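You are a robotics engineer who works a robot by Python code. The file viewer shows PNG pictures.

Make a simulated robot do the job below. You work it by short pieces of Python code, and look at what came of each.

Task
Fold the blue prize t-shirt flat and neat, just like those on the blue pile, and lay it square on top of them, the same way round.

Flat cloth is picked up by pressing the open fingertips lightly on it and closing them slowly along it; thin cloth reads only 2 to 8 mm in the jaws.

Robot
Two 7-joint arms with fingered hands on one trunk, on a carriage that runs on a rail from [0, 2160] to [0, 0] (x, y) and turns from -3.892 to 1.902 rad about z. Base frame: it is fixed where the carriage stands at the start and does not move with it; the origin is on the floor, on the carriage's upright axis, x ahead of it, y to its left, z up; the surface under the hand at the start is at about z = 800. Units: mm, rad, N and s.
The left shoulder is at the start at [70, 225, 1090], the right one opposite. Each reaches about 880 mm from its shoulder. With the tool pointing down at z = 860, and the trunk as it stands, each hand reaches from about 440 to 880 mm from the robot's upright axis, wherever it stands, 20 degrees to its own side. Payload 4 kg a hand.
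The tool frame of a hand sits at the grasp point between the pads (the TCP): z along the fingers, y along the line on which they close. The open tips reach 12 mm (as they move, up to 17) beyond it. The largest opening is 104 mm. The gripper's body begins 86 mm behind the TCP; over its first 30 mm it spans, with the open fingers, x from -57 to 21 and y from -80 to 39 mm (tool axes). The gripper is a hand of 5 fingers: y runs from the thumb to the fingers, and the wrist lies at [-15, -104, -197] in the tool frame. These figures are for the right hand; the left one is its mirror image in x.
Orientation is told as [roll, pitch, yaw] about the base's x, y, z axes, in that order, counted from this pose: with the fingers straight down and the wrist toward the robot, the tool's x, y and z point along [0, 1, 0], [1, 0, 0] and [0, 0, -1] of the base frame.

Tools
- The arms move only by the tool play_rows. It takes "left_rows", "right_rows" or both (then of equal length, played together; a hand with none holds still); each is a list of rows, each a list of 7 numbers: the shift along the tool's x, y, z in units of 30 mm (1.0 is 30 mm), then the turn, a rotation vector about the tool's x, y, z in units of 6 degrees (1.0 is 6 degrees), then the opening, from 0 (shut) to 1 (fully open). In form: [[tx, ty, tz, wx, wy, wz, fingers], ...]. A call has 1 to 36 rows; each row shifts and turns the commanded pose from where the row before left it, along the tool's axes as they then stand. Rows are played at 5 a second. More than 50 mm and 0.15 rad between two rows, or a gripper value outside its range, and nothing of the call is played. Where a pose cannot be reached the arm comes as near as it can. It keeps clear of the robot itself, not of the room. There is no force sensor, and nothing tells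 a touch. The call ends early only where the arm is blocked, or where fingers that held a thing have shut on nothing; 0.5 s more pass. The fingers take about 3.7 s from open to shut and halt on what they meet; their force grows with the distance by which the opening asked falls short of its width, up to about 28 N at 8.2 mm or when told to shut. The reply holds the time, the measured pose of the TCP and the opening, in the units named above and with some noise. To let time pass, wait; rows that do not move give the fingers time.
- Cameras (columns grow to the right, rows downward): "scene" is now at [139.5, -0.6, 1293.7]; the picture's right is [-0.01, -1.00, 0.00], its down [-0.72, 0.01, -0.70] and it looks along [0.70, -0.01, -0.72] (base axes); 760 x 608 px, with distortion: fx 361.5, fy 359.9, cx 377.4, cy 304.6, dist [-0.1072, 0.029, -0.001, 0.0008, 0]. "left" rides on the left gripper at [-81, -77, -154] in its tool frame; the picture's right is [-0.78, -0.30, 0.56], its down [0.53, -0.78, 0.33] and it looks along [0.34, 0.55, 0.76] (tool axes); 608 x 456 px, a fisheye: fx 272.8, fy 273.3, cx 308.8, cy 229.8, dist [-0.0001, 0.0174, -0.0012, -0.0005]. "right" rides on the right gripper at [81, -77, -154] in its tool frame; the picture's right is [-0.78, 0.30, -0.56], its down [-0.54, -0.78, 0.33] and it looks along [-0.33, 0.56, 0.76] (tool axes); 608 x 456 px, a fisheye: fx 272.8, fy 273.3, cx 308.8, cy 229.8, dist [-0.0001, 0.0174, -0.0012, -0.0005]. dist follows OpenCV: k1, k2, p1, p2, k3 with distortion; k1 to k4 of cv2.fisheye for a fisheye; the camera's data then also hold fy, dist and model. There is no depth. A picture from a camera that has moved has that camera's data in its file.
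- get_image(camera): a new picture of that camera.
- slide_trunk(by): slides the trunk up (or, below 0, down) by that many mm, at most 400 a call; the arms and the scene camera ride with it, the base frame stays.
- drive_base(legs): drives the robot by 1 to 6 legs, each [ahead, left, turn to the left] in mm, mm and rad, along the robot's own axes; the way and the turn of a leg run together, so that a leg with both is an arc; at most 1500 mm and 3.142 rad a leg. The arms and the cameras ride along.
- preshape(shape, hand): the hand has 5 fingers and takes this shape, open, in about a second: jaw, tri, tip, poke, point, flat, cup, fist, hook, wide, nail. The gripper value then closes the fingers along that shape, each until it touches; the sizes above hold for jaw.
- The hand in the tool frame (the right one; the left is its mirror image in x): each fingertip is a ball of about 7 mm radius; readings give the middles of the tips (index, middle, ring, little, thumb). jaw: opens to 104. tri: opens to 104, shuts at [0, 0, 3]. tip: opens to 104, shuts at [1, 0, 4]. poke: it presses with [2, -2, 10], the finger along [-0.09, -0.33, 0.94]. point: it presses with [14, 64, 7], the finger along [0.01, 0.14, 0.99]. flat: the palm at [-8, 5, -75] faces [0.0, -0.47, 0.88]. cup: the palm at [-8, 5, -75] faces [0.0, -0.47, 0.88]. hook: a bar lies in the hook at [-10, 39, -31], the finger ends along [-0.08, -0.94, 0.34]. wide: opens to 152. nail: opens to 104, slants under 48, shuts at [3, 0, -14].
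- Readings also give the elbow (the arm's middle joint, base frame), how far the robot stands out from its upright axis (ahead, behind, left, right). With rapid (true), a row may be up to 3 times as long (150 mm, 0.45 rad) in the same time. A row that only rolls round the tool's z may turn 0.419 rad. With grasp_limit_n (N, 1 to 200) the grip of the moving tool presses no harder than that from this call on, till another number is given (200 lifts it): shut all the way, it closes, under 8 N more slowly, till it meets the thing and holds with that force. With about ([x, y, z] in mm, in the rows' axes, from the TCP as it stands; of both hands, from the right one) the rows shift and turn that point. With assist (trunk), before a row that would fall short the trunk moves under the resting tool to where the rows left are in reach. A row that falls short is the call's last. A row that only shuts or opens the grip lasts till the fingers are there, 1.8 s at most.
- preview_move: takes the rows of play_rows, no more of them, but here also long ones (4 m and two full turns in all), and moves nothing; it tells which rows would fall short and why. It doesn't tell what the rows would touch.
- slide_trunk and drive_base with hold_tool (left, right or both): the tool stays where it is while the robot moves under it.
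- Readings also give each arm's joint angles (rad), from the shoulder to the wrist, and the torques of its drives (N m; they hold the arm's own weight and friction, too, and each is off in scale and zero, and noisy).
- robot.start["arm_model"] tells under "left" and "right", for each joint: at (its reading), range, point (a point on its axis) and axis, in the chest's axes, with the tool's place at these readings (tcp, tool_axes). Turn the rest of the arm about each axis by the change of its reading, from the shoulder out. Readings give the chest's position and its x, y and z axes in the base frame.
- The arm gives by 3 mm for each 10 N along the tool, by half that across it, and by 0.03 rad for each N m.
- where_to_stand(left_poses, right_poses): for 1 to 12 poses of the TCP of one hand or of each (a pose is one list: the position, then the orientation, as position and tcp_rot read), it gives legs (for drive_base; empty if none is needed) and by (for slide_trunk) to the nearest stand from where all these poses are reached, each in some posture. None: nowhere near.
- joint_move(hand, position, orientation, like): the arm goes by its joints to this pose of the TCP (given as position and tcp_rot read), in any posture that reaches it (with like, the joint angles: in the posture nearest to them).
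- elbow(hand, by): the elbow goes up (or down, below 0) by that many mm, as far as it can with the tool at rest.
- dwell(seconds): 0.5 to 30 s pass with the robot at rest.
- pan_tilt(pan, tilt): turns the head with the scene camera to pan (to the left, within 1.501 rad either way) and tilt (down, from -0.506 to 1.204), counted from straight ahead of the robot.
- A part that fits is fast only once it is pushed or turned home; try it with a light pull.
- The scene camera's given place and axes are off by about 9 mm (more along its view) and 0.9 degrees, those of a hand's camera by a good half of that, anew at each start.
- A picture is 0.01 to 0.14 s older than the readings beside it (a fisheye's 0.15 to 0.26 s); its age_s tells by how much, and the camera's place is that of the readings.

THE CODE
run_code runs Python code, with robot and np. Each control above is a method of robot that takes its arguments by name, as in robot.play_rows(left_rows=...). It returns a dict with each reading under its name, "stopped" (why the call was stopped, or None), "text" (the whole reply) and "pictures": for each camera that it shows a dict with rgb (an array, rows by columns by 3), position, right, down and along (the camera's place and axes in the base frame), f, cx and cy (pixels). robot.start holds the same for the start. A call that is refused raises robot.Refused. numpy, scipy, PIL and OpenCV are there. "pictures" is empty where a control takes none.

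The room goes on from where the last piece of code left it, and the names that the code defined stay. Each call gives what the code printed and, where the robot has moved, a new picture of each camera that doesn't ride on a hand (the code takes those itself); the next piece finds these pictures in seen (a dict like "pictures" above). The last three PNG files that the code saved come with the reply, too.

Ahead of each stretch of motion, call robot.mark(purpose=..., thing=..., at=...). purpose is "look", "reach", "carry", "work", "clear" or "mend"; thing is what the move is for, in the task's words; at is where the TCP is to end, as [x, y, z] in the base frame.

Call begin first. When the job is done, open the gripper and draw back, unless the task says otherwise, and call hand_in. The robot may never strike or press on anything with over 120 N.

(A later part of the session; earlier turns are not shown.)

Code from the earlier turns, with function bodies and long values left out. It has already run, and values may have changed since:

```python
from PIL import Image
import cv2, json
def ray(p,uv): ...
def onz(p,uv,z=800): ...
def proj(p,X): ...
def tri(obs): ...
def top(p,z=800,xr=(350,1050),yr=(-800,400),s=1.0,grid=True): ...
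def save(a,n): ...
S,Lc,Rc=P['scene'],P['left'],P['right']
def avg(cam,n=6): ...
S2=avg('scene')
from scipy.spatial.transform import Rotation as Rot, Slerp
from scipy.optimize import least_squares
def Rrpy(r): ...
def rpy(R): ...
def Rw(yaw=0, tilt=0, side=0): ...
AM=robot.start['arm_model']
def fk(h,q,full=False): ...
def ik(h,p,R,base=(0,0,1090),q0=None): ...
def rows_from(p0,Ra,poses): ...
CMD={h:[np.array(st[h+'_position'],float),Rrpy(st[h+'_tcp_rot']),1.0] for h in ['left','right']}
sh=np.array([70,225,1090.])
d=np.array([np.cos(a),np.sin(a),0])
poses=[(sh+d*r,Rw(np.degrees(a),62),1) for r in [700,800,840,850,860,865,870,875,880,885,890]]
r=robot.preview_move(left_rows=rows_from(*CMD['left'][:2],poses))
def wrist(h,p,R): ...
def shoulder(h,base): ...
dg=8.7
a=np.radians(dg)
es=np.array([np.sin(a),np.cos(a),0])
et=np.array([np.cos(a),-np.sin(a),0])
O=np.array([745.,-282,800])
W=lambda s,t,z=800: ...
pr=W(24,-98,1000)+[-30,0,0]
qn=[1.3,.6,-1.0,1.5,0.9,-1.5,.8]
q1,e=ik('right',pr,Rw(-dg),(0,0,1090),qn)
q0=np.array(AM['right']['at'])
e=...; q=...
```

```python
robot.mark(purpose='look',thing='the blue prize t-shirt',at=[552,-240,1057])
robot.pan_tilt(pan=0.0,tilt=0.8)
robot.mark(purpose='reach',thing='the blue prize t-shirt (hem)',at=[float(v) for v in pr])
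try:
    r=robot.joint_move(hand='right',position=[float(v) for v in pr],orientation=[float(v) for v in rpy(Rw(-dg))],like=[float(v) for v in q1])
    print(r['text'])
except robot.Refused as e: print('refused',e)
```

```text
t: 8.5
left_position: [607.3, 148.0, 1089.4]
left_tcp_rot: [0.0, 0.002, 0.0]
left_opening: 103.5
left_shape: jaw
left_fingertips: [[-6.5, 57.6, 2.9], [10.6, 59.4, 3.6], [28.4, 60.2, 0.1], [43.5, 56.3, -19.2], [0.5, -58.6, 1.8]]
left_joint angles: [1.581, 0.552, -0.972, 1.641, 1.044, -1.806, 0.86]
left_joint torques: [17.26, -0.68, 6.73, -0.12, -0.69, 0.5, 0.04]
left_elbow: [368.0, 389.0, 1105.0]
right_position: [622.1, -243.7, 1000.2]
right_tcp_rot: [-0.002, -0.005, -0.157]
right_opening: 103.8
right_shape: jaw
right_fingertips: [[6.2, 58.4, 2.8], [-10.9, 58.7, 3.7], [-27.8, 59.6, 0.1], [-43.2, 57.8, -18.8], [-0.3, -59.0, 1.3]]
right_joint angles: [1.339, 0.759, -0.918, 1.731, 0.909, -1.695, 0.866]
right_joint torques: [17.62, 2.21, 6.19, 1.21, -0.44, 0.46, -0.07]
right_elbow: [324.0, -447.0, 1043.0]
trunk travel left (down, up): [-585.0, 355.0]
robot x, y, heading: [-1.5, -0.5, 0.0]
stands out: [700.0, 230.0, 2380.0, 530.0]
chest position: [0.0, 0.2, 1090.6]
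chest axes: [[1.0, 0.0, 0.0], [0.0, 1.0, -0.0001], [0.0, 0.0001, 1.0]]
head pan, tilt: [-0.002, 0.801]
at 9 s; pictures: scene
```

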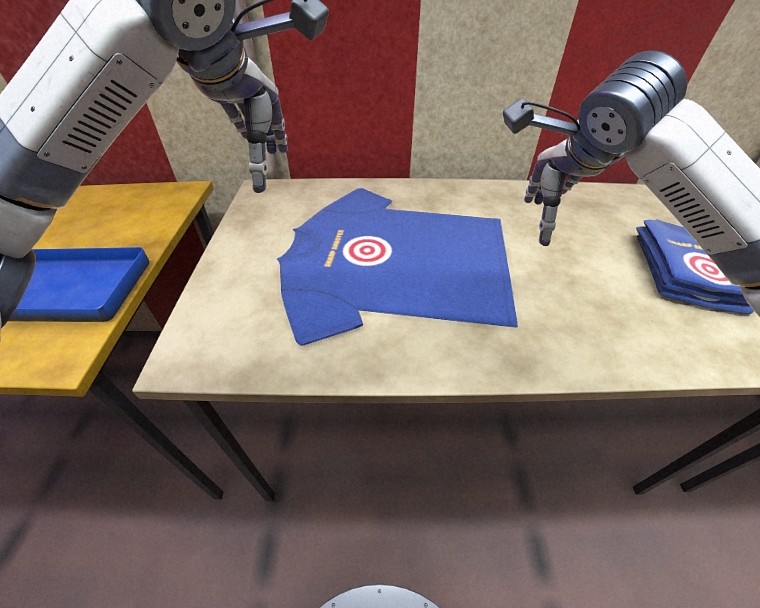

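```python
from scipy.interpolate import PchipInterpolator, CubicSpline
from scipy.spatial.transform import RotationSpline
CMD['right']=[pr.copy(),Rw(-dg),1.0]
LAST={}
def path(h,wps,ns,ease=True):
    # wps: list of (p,R,g); ns: rows for each leg
    P_=[CMD[h][0]]+[np.array(w[0],float) for w in wps];Rs=[CMD[h][1]]+[w[1] for w in wps];G=[CMD[h][2]]+[w[2] for w in wps]
    T=np.r_[0,np.cumsum(ns)].astype(float);N=int(T[-1]);t=np.arange(1,N+1.)
    if ease and N>=4:
        v=np.ones(N);v[0]=v[-1]=.45
        if N>=8: v[1]=v[-2]=.8
        t=np.cumsum(v)/v.sum()*N
    t=np.clip(t,0,N)
    pp=PchipInterpolator(T,np.array(P_))(t);gg=np.interp(t,T,G)
    RR=Slerp(T,Rot.from_matrix(np.array(Rs)))(t).as_matrix()
    return [(pp[i],RR[i],float(np.clip(gg[i],0,1))) for i in range(N)]
def show(r):
    for h in ['left','right']:
        p=np.array(r[h+'_position']);R=Rrpy(r[h+'_tcp_rot'])
        print(h,p,'err',(p-CMD[h][0]).round(1),'rot',Rot.from_matrix(R@CMD[h][1].T).as_rotvec().round(3),'open',r[h+'_opening'],'q',r[h+'_joint angles'])
    print('t',r['t'],'stopped',r['stopped'],'chest',r['chest position'],r['robot x, y, heading'])
def play(left=None,right=None,preview=False,quiet=False,**kw):
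    a={}
    for h,ps in [('left',left),('right',right)]:
        if ps is not None: a[h+'_rows']=rows_from(CMD[h][0],CMD[h][1],ps)
    if preview:
        for k,v in a.items():
            v=np.array(v);print(k,len(v),'max mm',(np.linalg.norm(v[:,:3],axis=1).max()*30).round(1),'max rad',(np.linalg.norm(v[:,3:6],axis=1).max()*np.radians(6)).round(3))
        r=robot.preview_move(**a);print('\n'.join(l for l in r['text'].split('\n') if 'fingertips' not in l));return r
    r=robot.play_rows(**a,**kw)
    for h,ps in [('left',left),('right',right)]:
        if ps is not None: CMD[h]=[np.array(ps[-1][0],float),ps[-1][1],ps[-1][2]]
    LAST['r']=r
    if not quiet: show(r)
    return r
def tips(r,h): return np.array(r[h+'_position'])+np.array(r[h+'_fingertips'])@Rrpy(r[h+'_tcp_rot']).T
Rc1=avg('right',3);S3=avg('scene',4)
Rg=Rw(-dg)
pl=path('left',[(W(455,-98,870),Rg,.5)],[10]);prr=path('right',[(W(24,-98,870),Rg,.5)],[10])
robot.mark(purpose='reach',thing='the blue prize t-shirt (shoulder and hem)',at=[float(v) for v in W(24,-98,815)])
r=play(pl,prr)
print(r['left_fingertips'],r['right_fingertips'])
Lc2=avg('left',4);Rc2=avg('right',4)
Image.fromarray(Lc2['rgb']).resize((1216,912),Image.BICUBIC).save('a.png');Image.fromarray(Rc2['rgb']).resize((1216,912),Image.BICUBIC).save('b.png')
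```

```text
left [716.9 182.1 869.6] err [-0.1 -0.5 -0.4] rot [0.006 0.004 0.005] open 50.8 q [1.244, 0.55, -1.079, 1.314, 0.897, -1.234, 0.527]
right [ 651.8 -243.4  870.1] err [0.  0.1 0.1] rot [-0.005 -0.004 -0.002] open 52.2 q [1.117, 0.744, -0.988, 1.655, 0.742, -1.438, 0.883]
t 11.0 stopped None chest [0.0, 0.1, 1090.3] [-1.5, -0.5, 0.0]
[[-6.3, 32.8, 4.4], [11.9, 33.6, 3.8], [27.2, 34.1, -0.2], [42.6, 36.0, -12.3], [0.2, -33.2, 2.4]] [[6.0, 35.0, 3.7], [-11.5, 32.9, 3.7], [-26.5, 34.0, -0.1], [-41.2, 34.9, -12.1], [-0.6, -33.6, 3.0]]
at 11 s; pictures: scene, a.png, b.png
```

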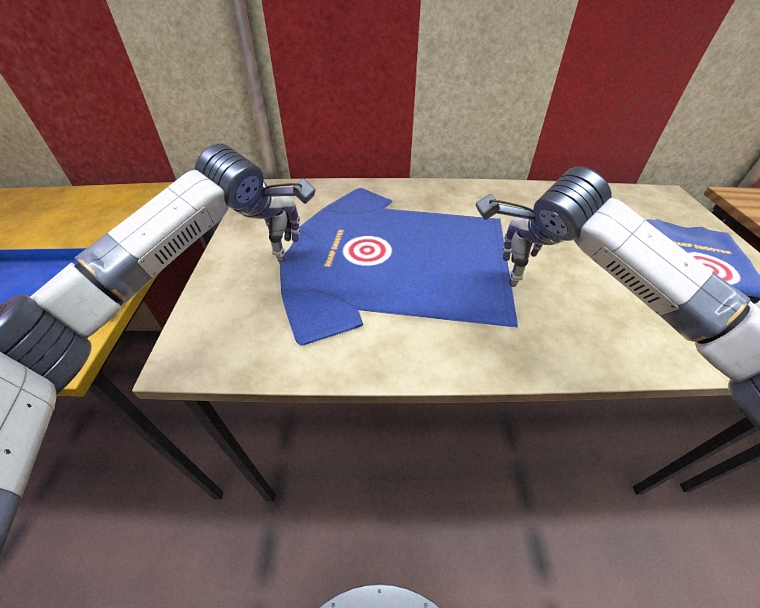

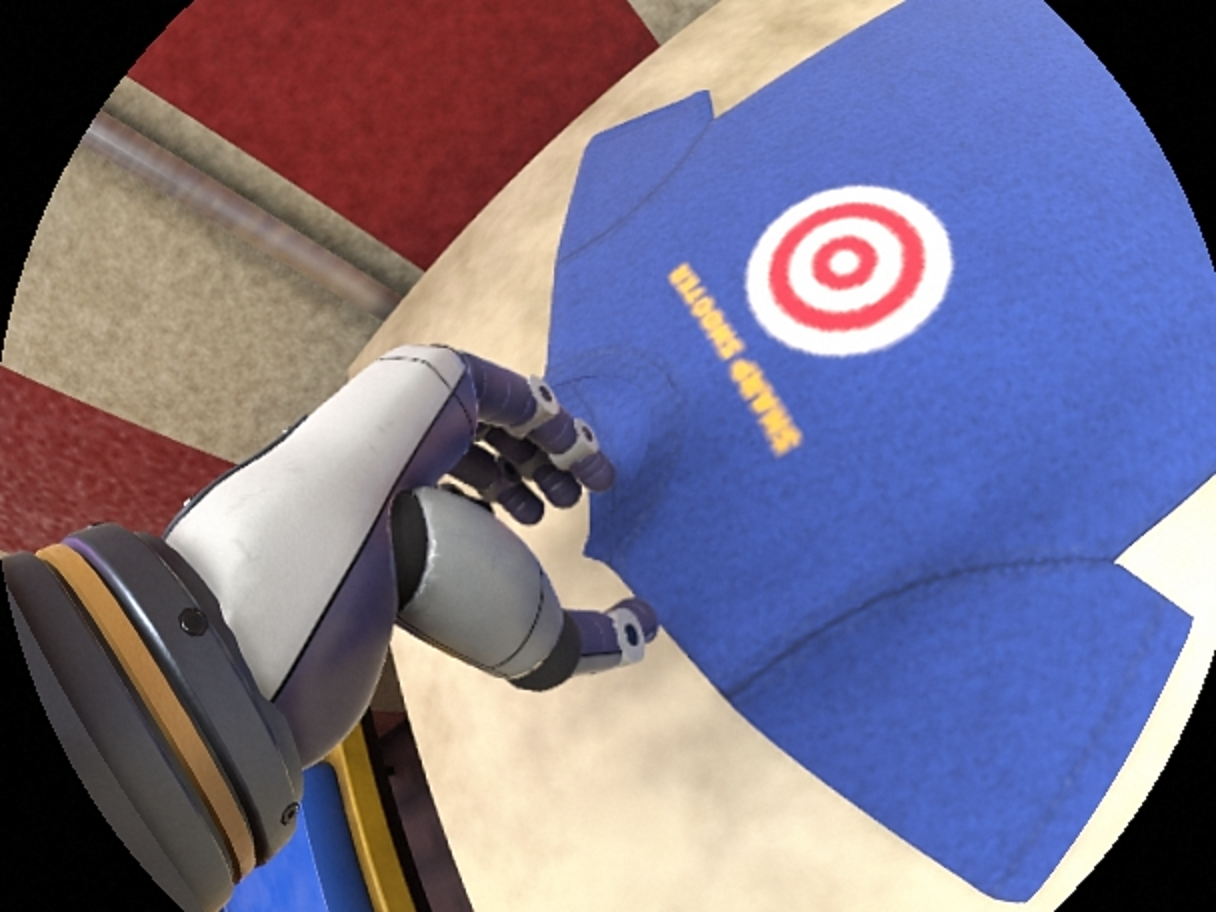

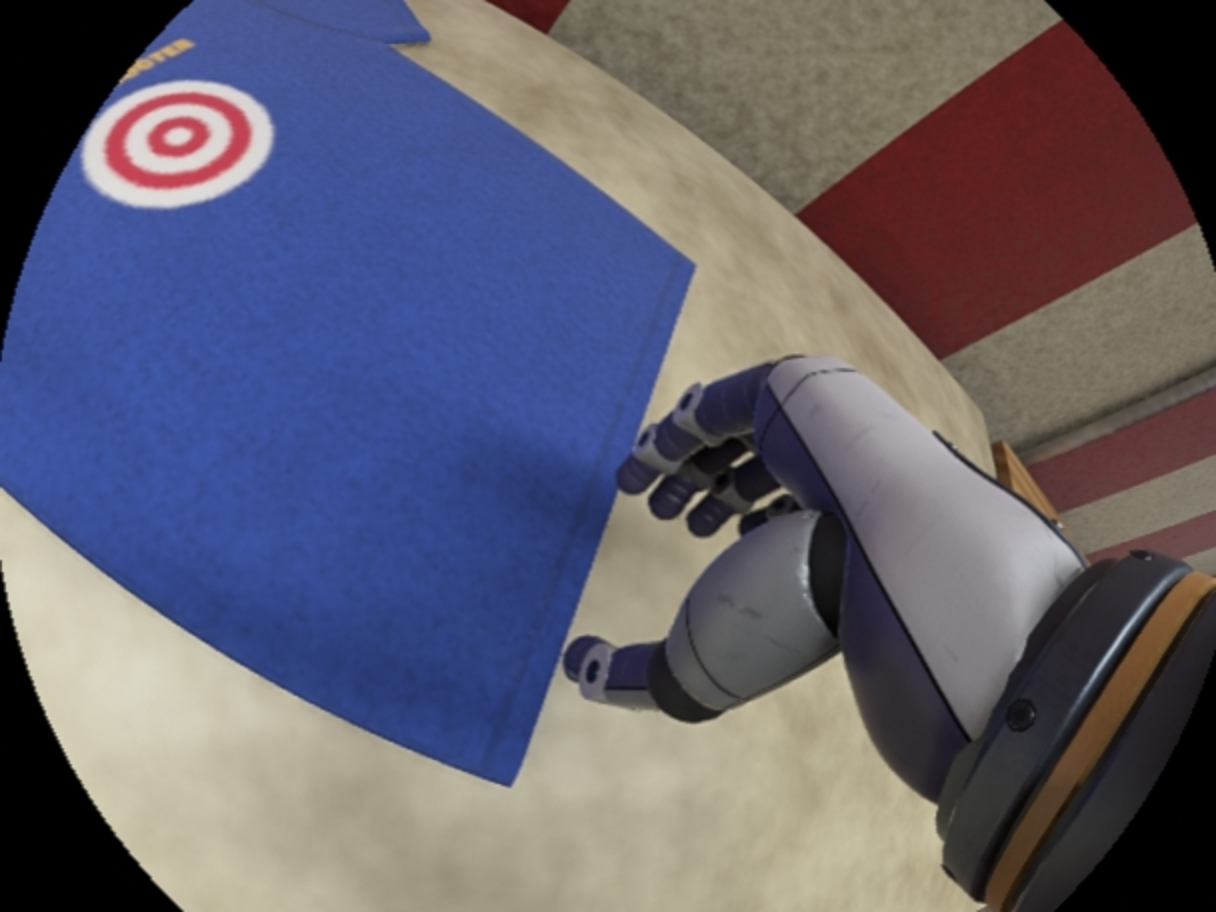

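```python
def corr(p,c):
    q=dict(p);B=np.array([p['right'],p['down'],p['along']]).T
    B2=B@Rot.from_rotvec(np.array(c[3:])/1000).as_matrix()
    q['position']=np.array(p['position'])+B@np.array(c[:3]);q['right'],q['down'],q['along']=B2.T;return q
def edgepts(p):
    im=cv2.GaussianBlur(p['rgb'].astype(np.float32),(0,0),0.7)
    b=im[...,2]-im[...,0]
    m=((b>15)&(im[...,2]>60)&(im[...,2]>1.4*im[...,0])).astype(np.uint8)
    cs,_=cv2.findContours(m,cv2.RETR_LIST,cv2.CHAIN_APPROX_NONE)
    pts=np.vstack([c[:,0] for c in cs if len(c)>80]).astype(np.float32)
    bs=cv2.GaussianBlur(b,(0,0),1.5);gx=cv2.Sobel(bs,-1,1,0);gy=cv2.Sobel(bs,-1,0,1)
    ii=pts.astype(int);n=np.stack([gx[ii[:,1],ii[:,0]],gy[ii[:,1],ii[:,0]]],1);n/=np.linalg.norm(n,axis=1,keepdims=True)+1e-9
    ts=np.arange(-4,4.01,.25,dtype=np.float32)
    U=pts[:,None,:]+ts[None,:,None]*n[:,None,:]
    Rr=cv2.remap(np.ascontiguousarray(im[...,0]),U[...,0].copy(),U[...,1].copy(),cv2.INTER_LINEAR)
    Gg=cv2.remap(np.ascontiguousarray(im[...,1]),U[...,0].copy(),U[...,1].copy(),cv2.INTER_LINEAR)
    ok=(Rr[:,0]>120)&(Gg[:,0]>105)&(Rr[:,-1]<110)
    fr=np.clip((Rr-Rr[:,-1:])/(Rr[:,:1]-Rr[:,-1:]+1e-6),0,1)
    t=-4+(fr.sum(1)-.5)*.25
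    return (pts+t[:,None]*n)[ok]
views=[('scene',S),('scene',S2),('scene',S3),('left',Lc),('left',Lc2),('right',Rc),('right',Rc1),('right',Rc2)]
V0=np.array([[562,-255],[925,-311],[969,-21],[1008,-40],[1086,48],[972,138],[880,200],[758,214],[660,193],[519,136],[568,26],[605,35]],float)
segs=[(i,(i+1)%12) for i in range(12) if i!=6]
def sd(X,V):
    D=[];Uu=[]
    for i,j in segs:
        e=V[j]-V[i];l=np.linalg.norm(e);e=e/l
        D.append((X-V[i])@np.array([-e[1],e[0]]));u=(X-V[i])@e;Uu.append((u>8)&(u<l-8))
    return np.array(D).T,np.array(Uu).T
obs=[]
for c,p in views:
    uv=edgepts(p);X=onz(p,uv,797)[:,:2];D,U=sd(X,V0);Dm=np.where(U,np.abs(D),999);k=Dm.argmin(1);ok=Dm.min(1)<16
    rr=np.linalg.norm(X-[793,25],axis=1);k=np.where((rr>42)&(rr<70),-1,k);ok|=k==-1
    uv,k=uv[ok][::2],k[ok][::2]
    X=onz(p,uv,797);sc=(np.linalg.norm(onz(p,uv+[1,0],797)-X,axis=1)+np.linalg.norm(onz(p,uv+[0,1],797)-X,axis=1))/2
    obs.append((c,p,uv,k,sc));print(c,len(uv))
ci={'scene':0,'left':1,'right':2}
rr_=LAST['r']
ft=[('left',Lc2,tips(rr_,'left')[[0,1,2]],np.array([[596,471],[563,491],[527,507]])/2-.25),('right',Rc2,tips(rr_,'right')[[0,1,2]],np.array([[634,476],[666,503],[704,520]])/2-.25)]
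def res(x):
    C=x[:18].reshape(3,6);z=x[18];V=x[19:43].reshape(12,2);cc=x[43:46];out=[]
    for c,p,uv,k,sc in obs:
        X=onz(corr(p,C[ci[c]]),uv,z)[:,:2];D,_=sd(X,V)
        d=np.where(k>=0,D[np.arange(len(k)),k],np.linalg.norm(X-cc[:2],axis=1)-cc[2]);out.append(d/sc/2)
    for c,p,X,uv in ft: out.append((proj(corr(p,C[ci[c]]),X)-uv).ravel()/2)
    out.append((C/np.array([[5,5,7,9,9,9],[3,3,4,5,5,5],[3,3,4,5,5,5]])).ravel())
    out.append((V-V0).ravel()/30)
    return np.concatenate(out)
x0=np.r_[np.zeros(18),797,V0.ravel(),793,25,55]
s=least_squares(res,x0,loss='soft_l1',f_scale=.7)
CAL={c:s.x[:18].reshape(3,6)[i] for c,i in ci.items()}
print(s.x[:18].reshape(3,6).round(1),'z',s.x[18]);V=s.x[19:43].reshape(12,2);print(V.round(1),s.x[43:],np.median(np.abs(s.fun)))
```

```text
scene 355
scene 378
scene 352
left 377
left 359
right 390
right 420
right 427
[[-5.6 -9.5  0.7 -7.1  2.3 -1.6]
 [ 4.7  4.7 -3.7 -1.   3.  -1.6]
 [-0.5  2.1  2.1  1.6  0.1  7.9]] z 804.2605632187134
[[ 563.1 -251.3]
 [ 921.2 -304.9]
 [ 964.3  -21.9]
 [1006.4  -33.2]
 [1082.9   52.2]
 [ 977.5  138.2]
 [ 878.7  197.8]
 [ 757.2  217.6]
 [ 644.4  192.2]
 [ 519.7  140.3]
 [ 568.4   28.8]
 [ 607.4   38.8]] [790.66704973  26.66894794  54.78199865] 0.08212687376403173
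at 11 s; pictures: none, as the robot has not moved
```

```python
def cam(c,n=3): return corr(avg(c,n),CAL[c])
dg=8.8;a=np.radians(dg);es=np.array([np.sin(a),np.cos(a),0]);et=np.array([np.cos(a),-np.sin(a),0])
O=np.array([742.2,-278.1,800]);Rg=Rw(-dg)
print([(round((v-O[:2])@es[:2]),round((v-O[:2])@et[:2])) for v in V])
r0=LAST['r']
pl=path('left',[(W(449,-97,826),Rg,.5),(W(449,-97,812.5),Rg,.5)],[3,3]);prr=path('right',[(W(23,-97,826),Rg,.5),(W(23,-97,812.5),Rg,.5)],[3,3])
r=play(pl,prr)
for h in ['left','right']: print(r[h+'_fingertips'],r0[h+'_joint torques'],r[h+'_joint torques'])
def hands(n=2):
    global Lx,Rx
    Lx=cam('left',n);Rx=cam('right',n)
    Image.fromarray(Lx['rgb']).resize((1216,912),Image.BICUBIC).save('a.png');Image.fromarray(Rx['rgb']).resize((1216,912),Image.BICUBIC).save('b.png')
hands()
```

```text
[(-1, -181), (1, 181), (287, 180), (282, 224), (378, 286), (447, 169), (491, 62), (492, -61), (450, -169), (379, -284), (277, -219), (293, -182)]
left [714.9 180.7 813.2] err [-0.1  0.2  0.7] rot [-0.004  0.003 -0.   ] open 50.8 q [1.152, 0.546, -1.093, 1.295, 0.848, -1.133, 0.532]
right [ 650.4 -241.   813.9] err [ 0.5 -0.5  1.4] rot [-0.003 -0.007 -0.   ] open 51.6 q [1.035, 0.744, -1.037, 1.634, 0.675, -1.332, 0.927]
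t 12.5 stopped None chest [-0.5, 0.2, 1090.0] [-1.5, -0.5, 0.0]
[[-6.3, 32.8, 4.4], [11.9, 33.6, 3.8], [27.2, 34.1, -0.2], [42.6, 36.0, -12.3], [0.4, -34.7, 3.3]] [20.09, 0.38, 7.34, 2.24, -0.55, 0.67, -0.01] [18.45, 0.03, 6.79, 2.17, -0.52, 0.7, 0.0]
[[5.8, 32.5, 4.1], [-11.5, 32.9, 3.7], [-26.5, 34.0, -0.1], [-41.2, 34.9, -12.1], [0.4, -34.5, 2.8]] [18.31, 4.18, 7.51, 3.07, -0.47, 0.35, 0.05] [16.74, 4.68, 6.46, 2.49, -0.34, 0.23, -0.05]
at 12 s; pictures: scene, a.png, b.png
```

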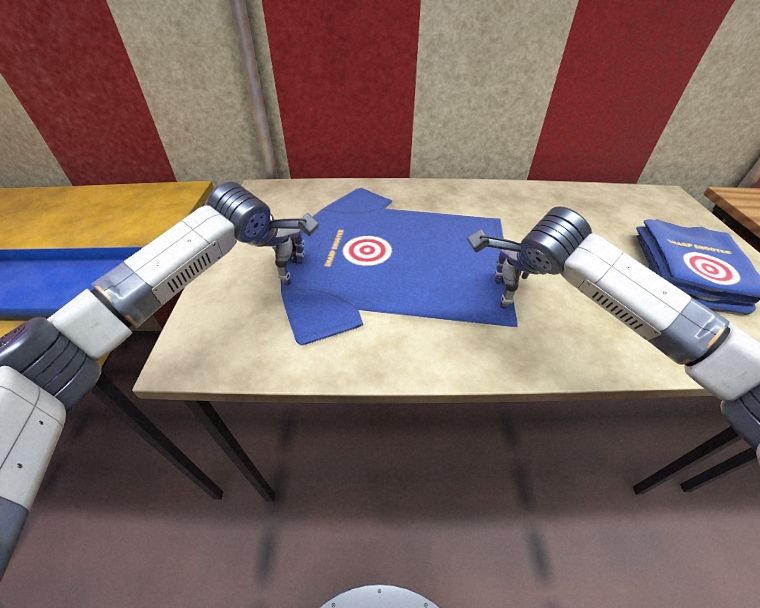

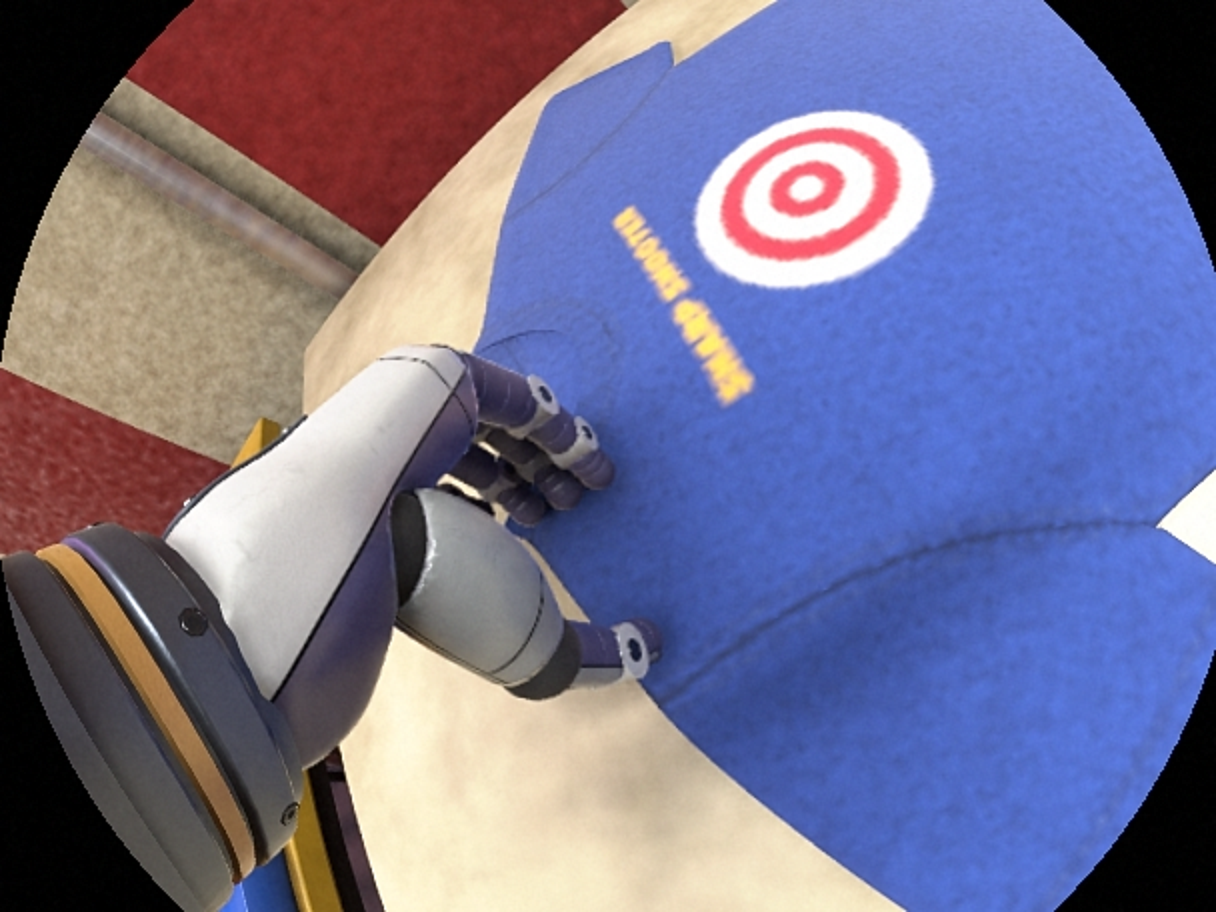

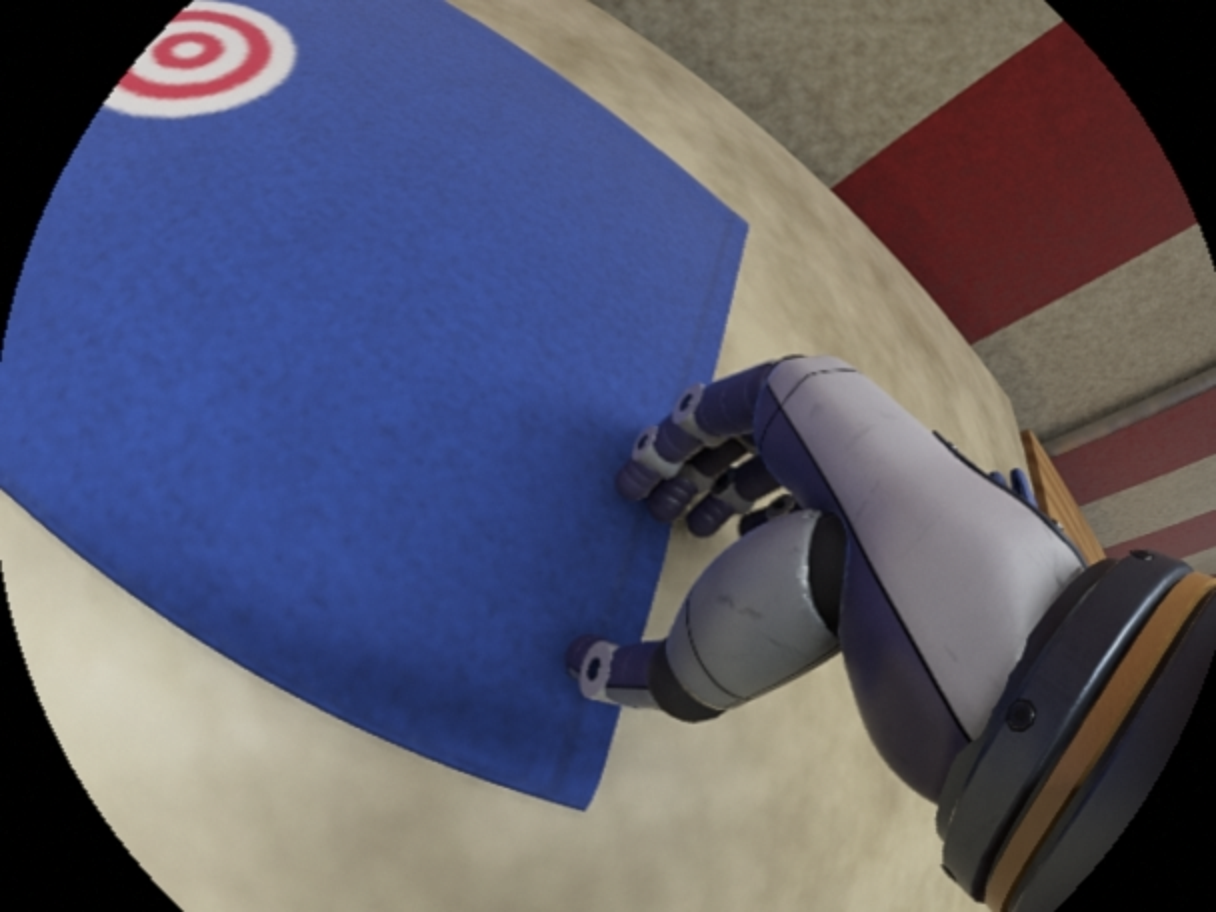

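```python
robot.mark(purpose='work',thing='the blue prize t-shirt (pinch the fold line)',at=[float(v) for v in W(23,-97,811)])
pl=path('left',[(W(449,-97,810.5),Rg,.46),(W(449,-97,810.5),Rg,0),(W(449,-97,810.5),Rg,0)],[1,11,2],ease=False)
prr=path('right',[(W(23,-97,811),Rg,.46),(W(23,-97,811),Rg,0),(W(23,-97,811),Rg,0)],[1,11,2],ease=False)
r=play(pl,prr)
for h in ['left','right']: print(r[h+'_fingertips'],r[h+'_joint torques'])
hands()
```

```text
left [714.5 180.2 812.2] err [-0.5 -0.3  1.7] rot [-0.005  0.001 -0.001] open 7.8 q [1.15, 0.546, -1.093, 1.297, 0.848, -1.129, 0.532]
right [ 649.5 -240.2  812.7] err [-0.4  0.3  1.7] rot [-0.002 -0.002 -0.   ] open 6.7 q [1.033, 0.742, -1.037, 1.634, 0.677, -1.333, 0.925]
t 18.4 stopped None chest [-0.7, 0.2, 1089.9] [-1.5, -0.5, 0.0]
[[-4.0, 12.3, 3.6], [10.8, 11.7, 3.1], [27.4, 6.5, -0.2], [42.2, 8.9, -11.9], [-0.6, -2.1, -0.3]] [18.11, 0.83, 6.14, 1.69, -0.54, 0.34, -0.12]
[[1.2, 10.9, 3.2], [-12.5, 10.1, 2.7], [-27.3, 5.8, 0.4], [-42.6, 8.3, -12.1], [-1.4, -4.2, -0.2]] [16.42, 3.18, 5.69, 2.33, -0.02, -0.24, -0.03]
at 19 s; pictures: scene, a.png, b.png
```

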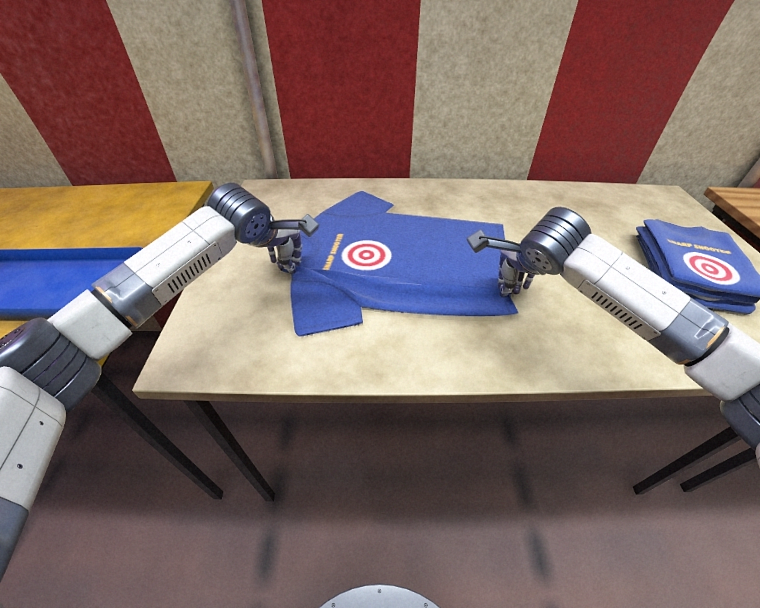

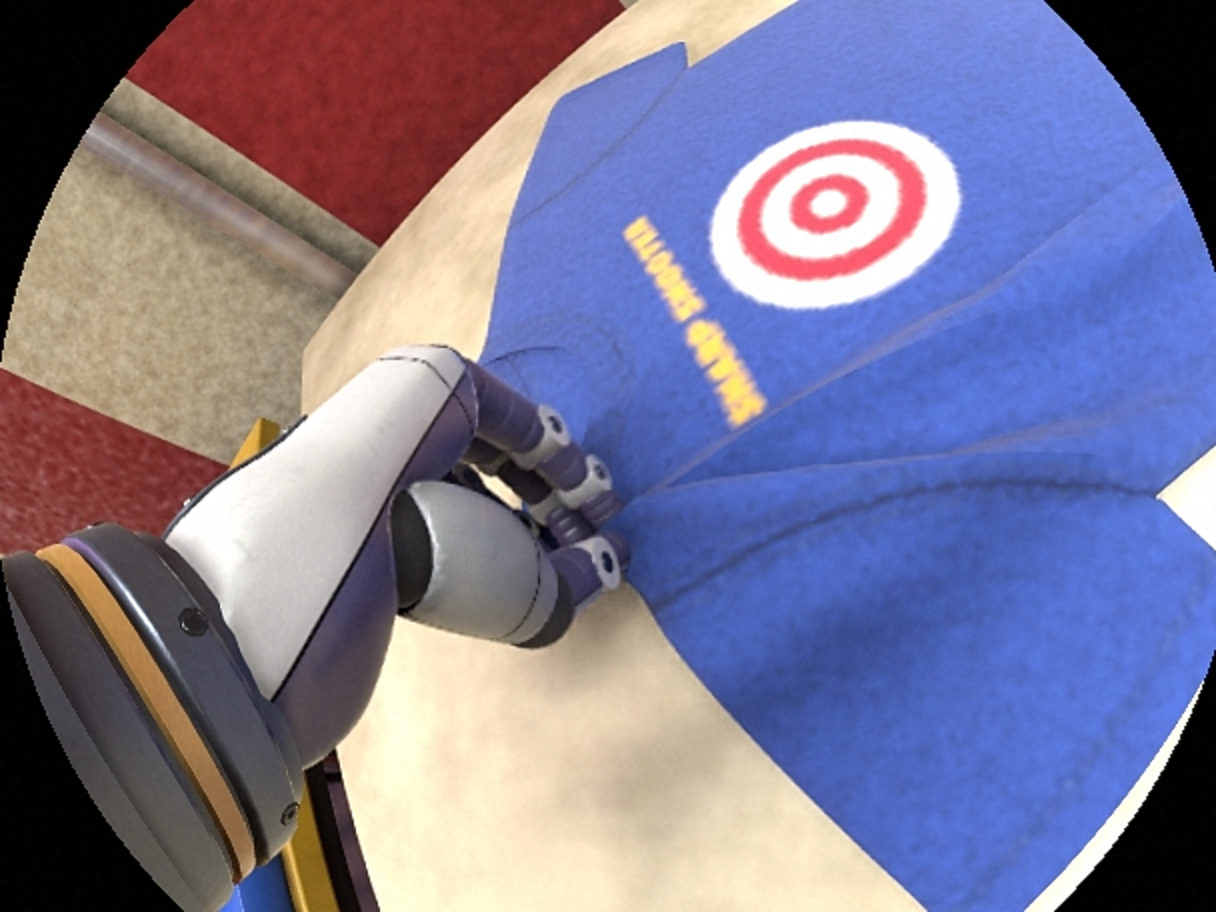

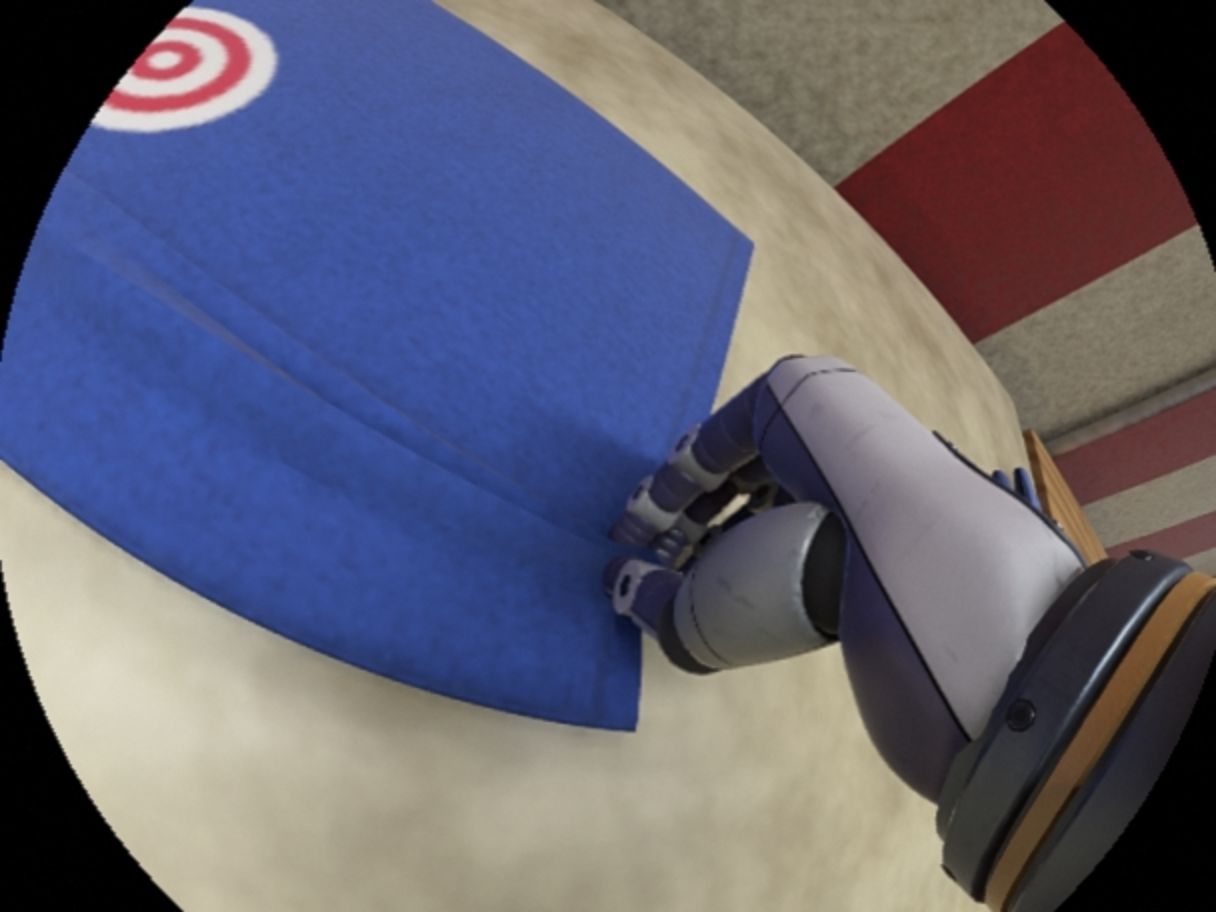

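```python
Sc=corr(S3,CAL['scene'])
print('table',onz(Sc,[[135,391.5],[250,393],[400,393.5],[600,390],[245,180],[200,270],[680,184]],800).round())
robot.mark(purpose='work',thing='the blue prize t-shirt (lift to turn it over)',at=[float(v) for v in W(23,-150,1200)])
pl=path('left',[(W(450,-97,850),Rg,0),(W(451,-100,930),Rg,0)],[3,3]);prr=path('right',[(W(22,-97,850),Rg,0),(W(21,-100,930),Rg,0)],[3,3])
r=play(pl,prr)
hands()
```

```text
table [[ 428.  397.  800.]
 [ 431.  205.  800.]
 [ 433.  -31.  800.]
 [ 433. -357.  800.]
 [1139.  397.  800.]
 [ 729.  388.  800.]
 [1156. -956.  800.]]
left [712.5 182.8 930. ] err [ 0.1 -0.1  0. ] rot [-0.004  0.003 -0.001] open 7.8 q [1.333, 0.555, -1.042, 1.333, 0.956, -1.335, 0.504]
right [ 646.5 -242.2  929.9] err [-0.1 -0.2 -0.1] rot [-0.004  0.003 -0.   ] open 6.4 q [1.232, 0.742, -0.969, 1.669, 0.827, -1.55, 0.864]
t 20.4 stopped None chest [0.1, 0.1, 1089.3] [-1.5, -0.5, 0.0]
at 21 s; pictures: scene, a.png, b.png
```

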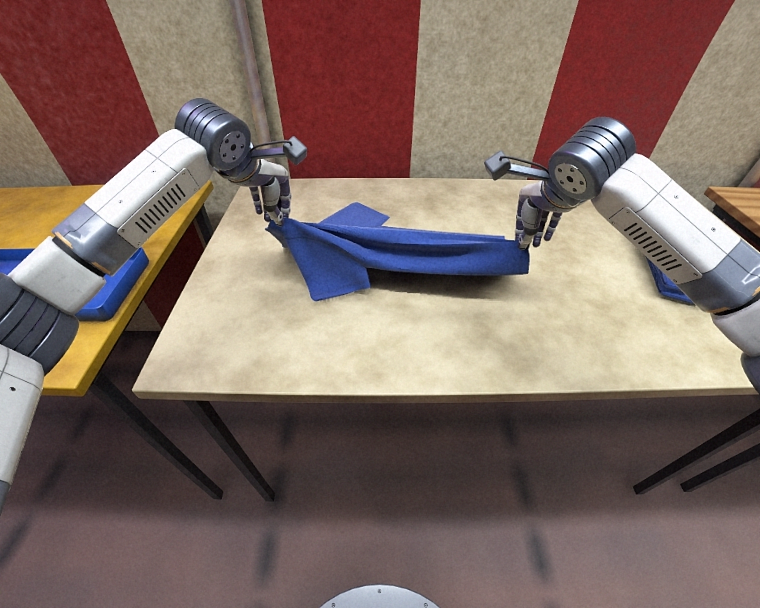

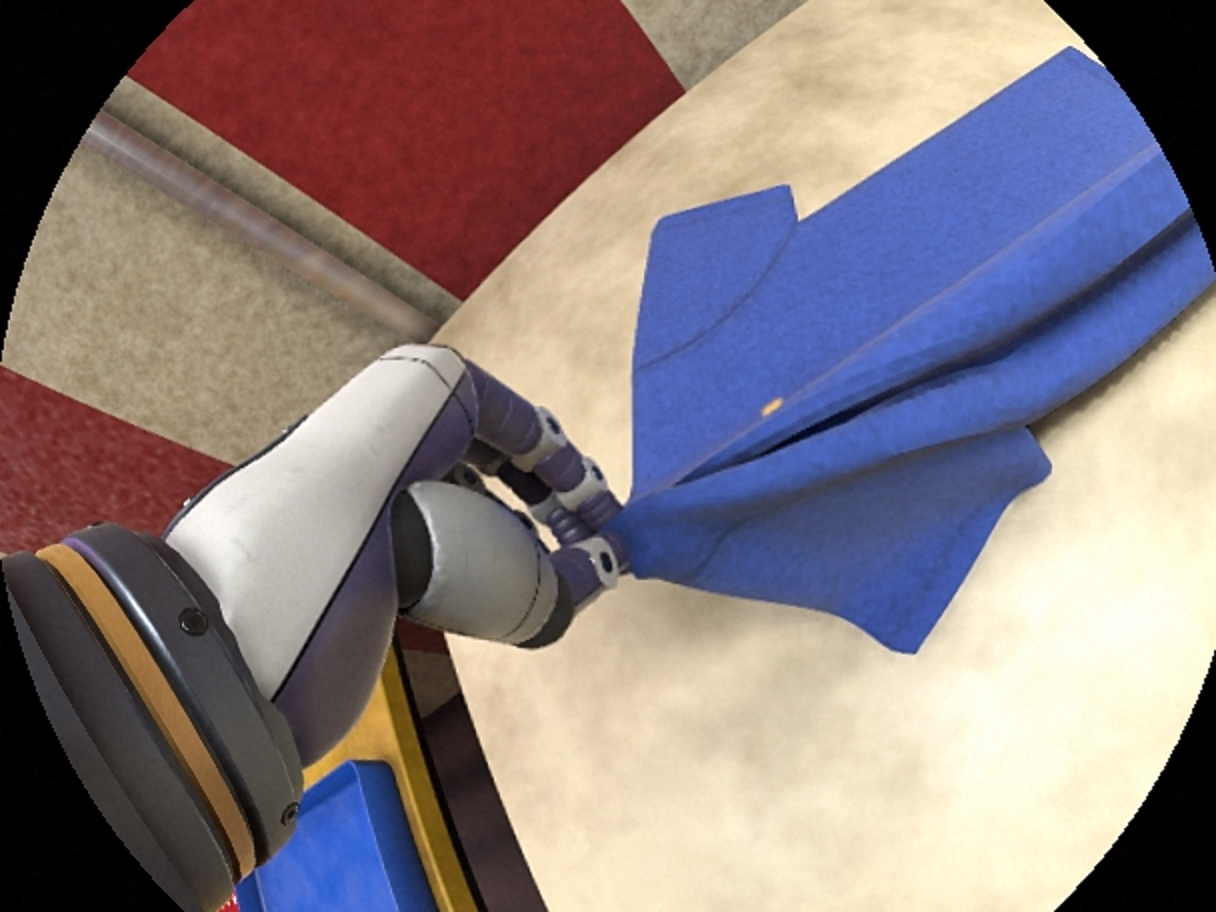

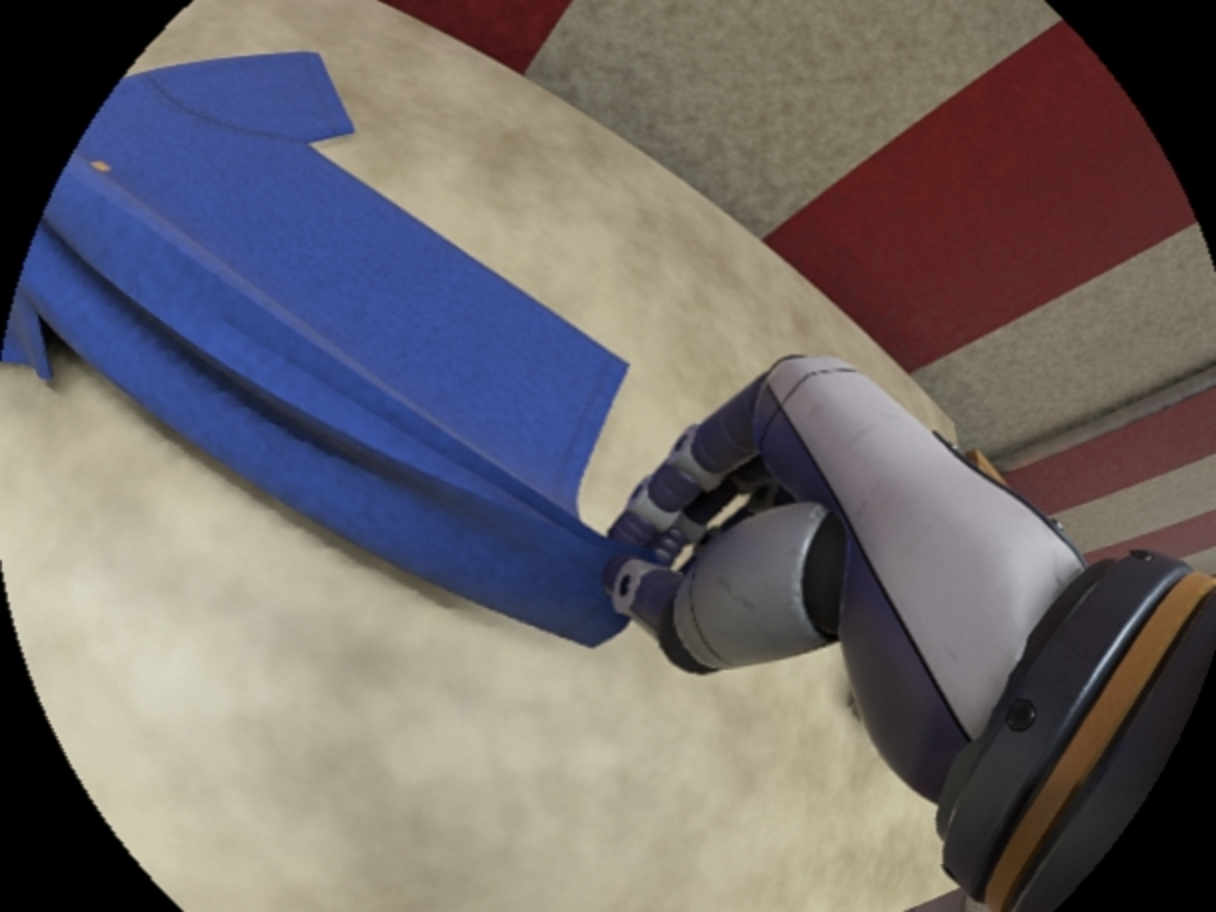

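```python
D=431.
Lf=np.array([800,280,822.]);Rf=Lf-D*es
def pair(Lp,diag):
    a_=np.radians(diag);Lp=np.array(Lp,float);return Lp,Lp-D*np.array([np.sin(a_),np.cos(a_),0])
ws=[(pair([690,205,1060],8.8),Rw(-8.8,5)),(pair([590,270,1185],6),Rw(-6,15)),(pair([435,333,1200],3),Rw(-3,15))]
pl=path('left',[(w[0][0],w[1],0) for w in ws],[4,5,6]);prr=path('right',[(w[0][1],w[1],0) for w in ws],[4,5,6])
print([round(np.linalg.norm(a[0]-b[0])) for a,b in zip(pl,prr)])
r=play(pl,prr,preview=True)
```

```text
[430, 430, 431, 431, 431, 431, 431, 431, 431, 431, 431, 431, 431, 431, 431]
left_rows 15 max mm 43.9 max rad 0.04
right_rows 15 max mm 40.8 max rad 0.04
every row is in reach
at 21 s; pictures: scene
```

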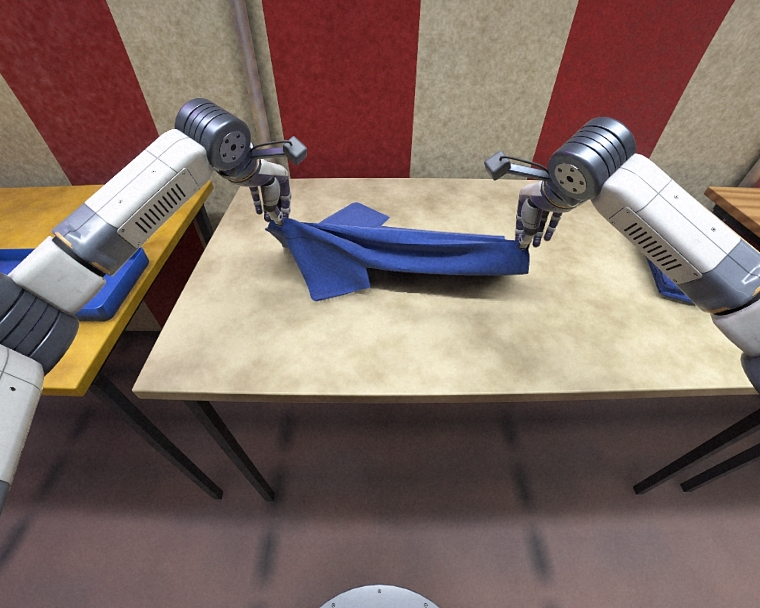

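```python
robot.mark(purpose='work',thing='the blue prize t-shirt (lift to turn it over)',at=[float(v) for v in prr[-1][0]])
r=play(pl,prr)
hands()
```

```text
left [ 434.7  332.4 1200.5] err [-0.3 -0.6  0.5] rot [ 0.002  0.002 -0.003] open 7.8 q [1.656, 1.218, -0.607, 2.072, 1.457, -1.815, 0.677]
right [ 412.5  -97.5 1199.9] err [ 0.1 -0.1 -0.1] rot [-0.002 -0.    -0.002] open 5.8 q [2.384, 0.66, -1.407, 2.135, 1.56, -1.744, 1.501]
t 24.2 stopped None chest [-0.1, 0.3, 1090.3] [-1.5, -0.5, 0.0]
at 25 s; pictures: scene, a.png, b.png
```

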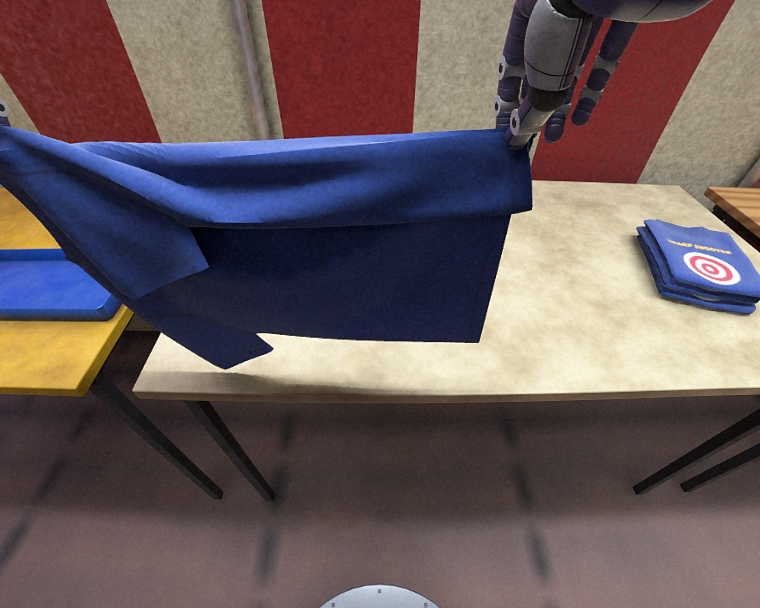

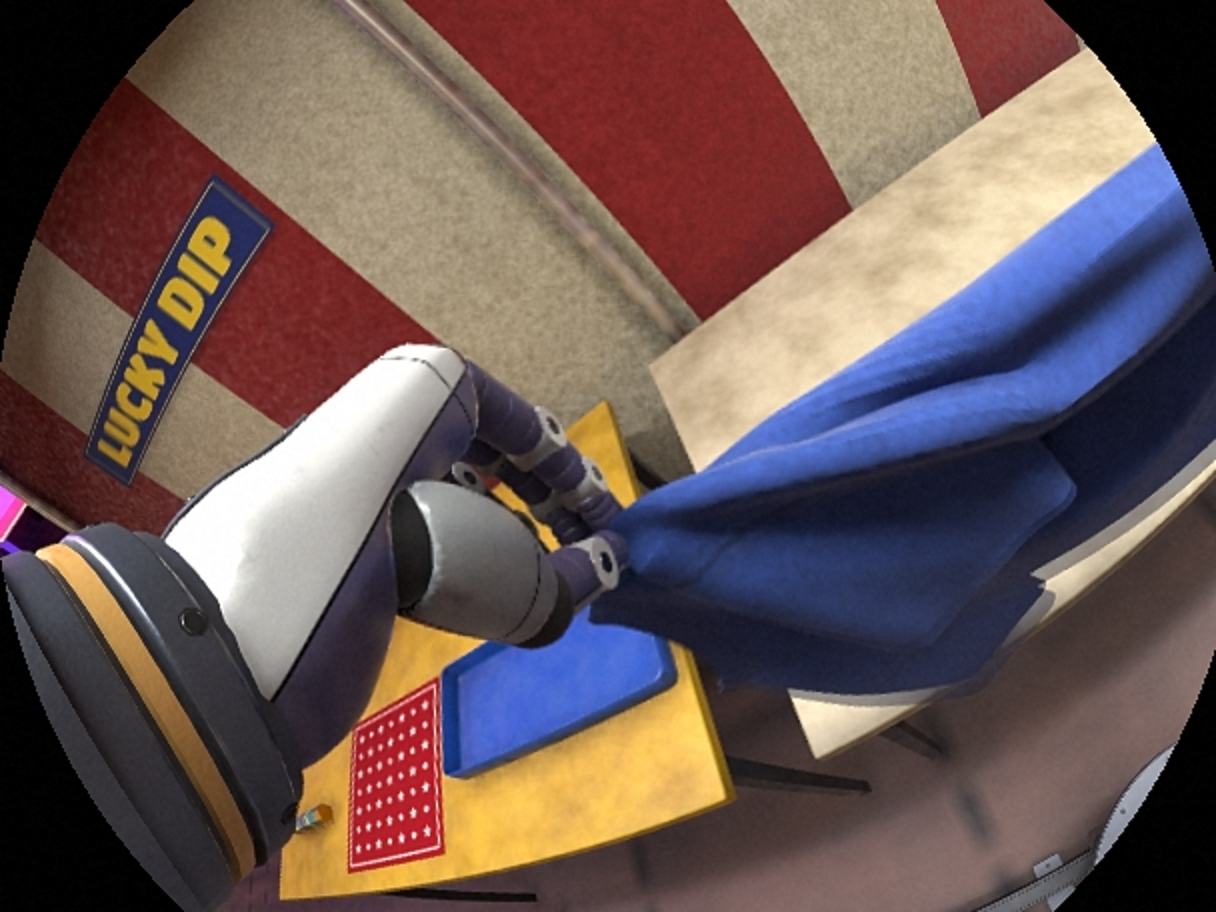

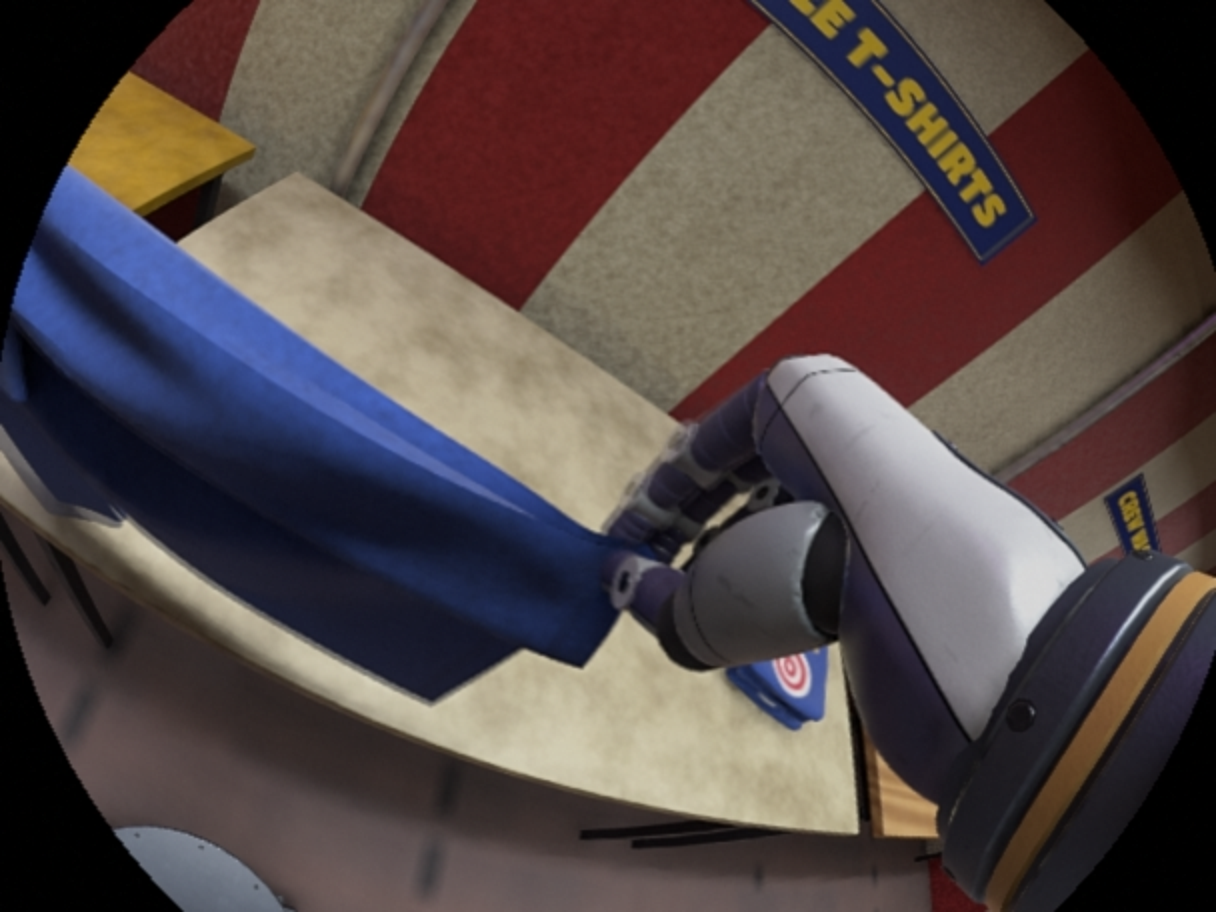

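```python
robot.dwell(seconds=1.5)
Sx=cam('scene',1);hands(1)
Image.fromarray(Sx['rgb']).resize((1216,973),Image.BICUBIC).save('c.png')
```

```text
at 29 s; pictures: scene, a.png, b.png, c.png
```

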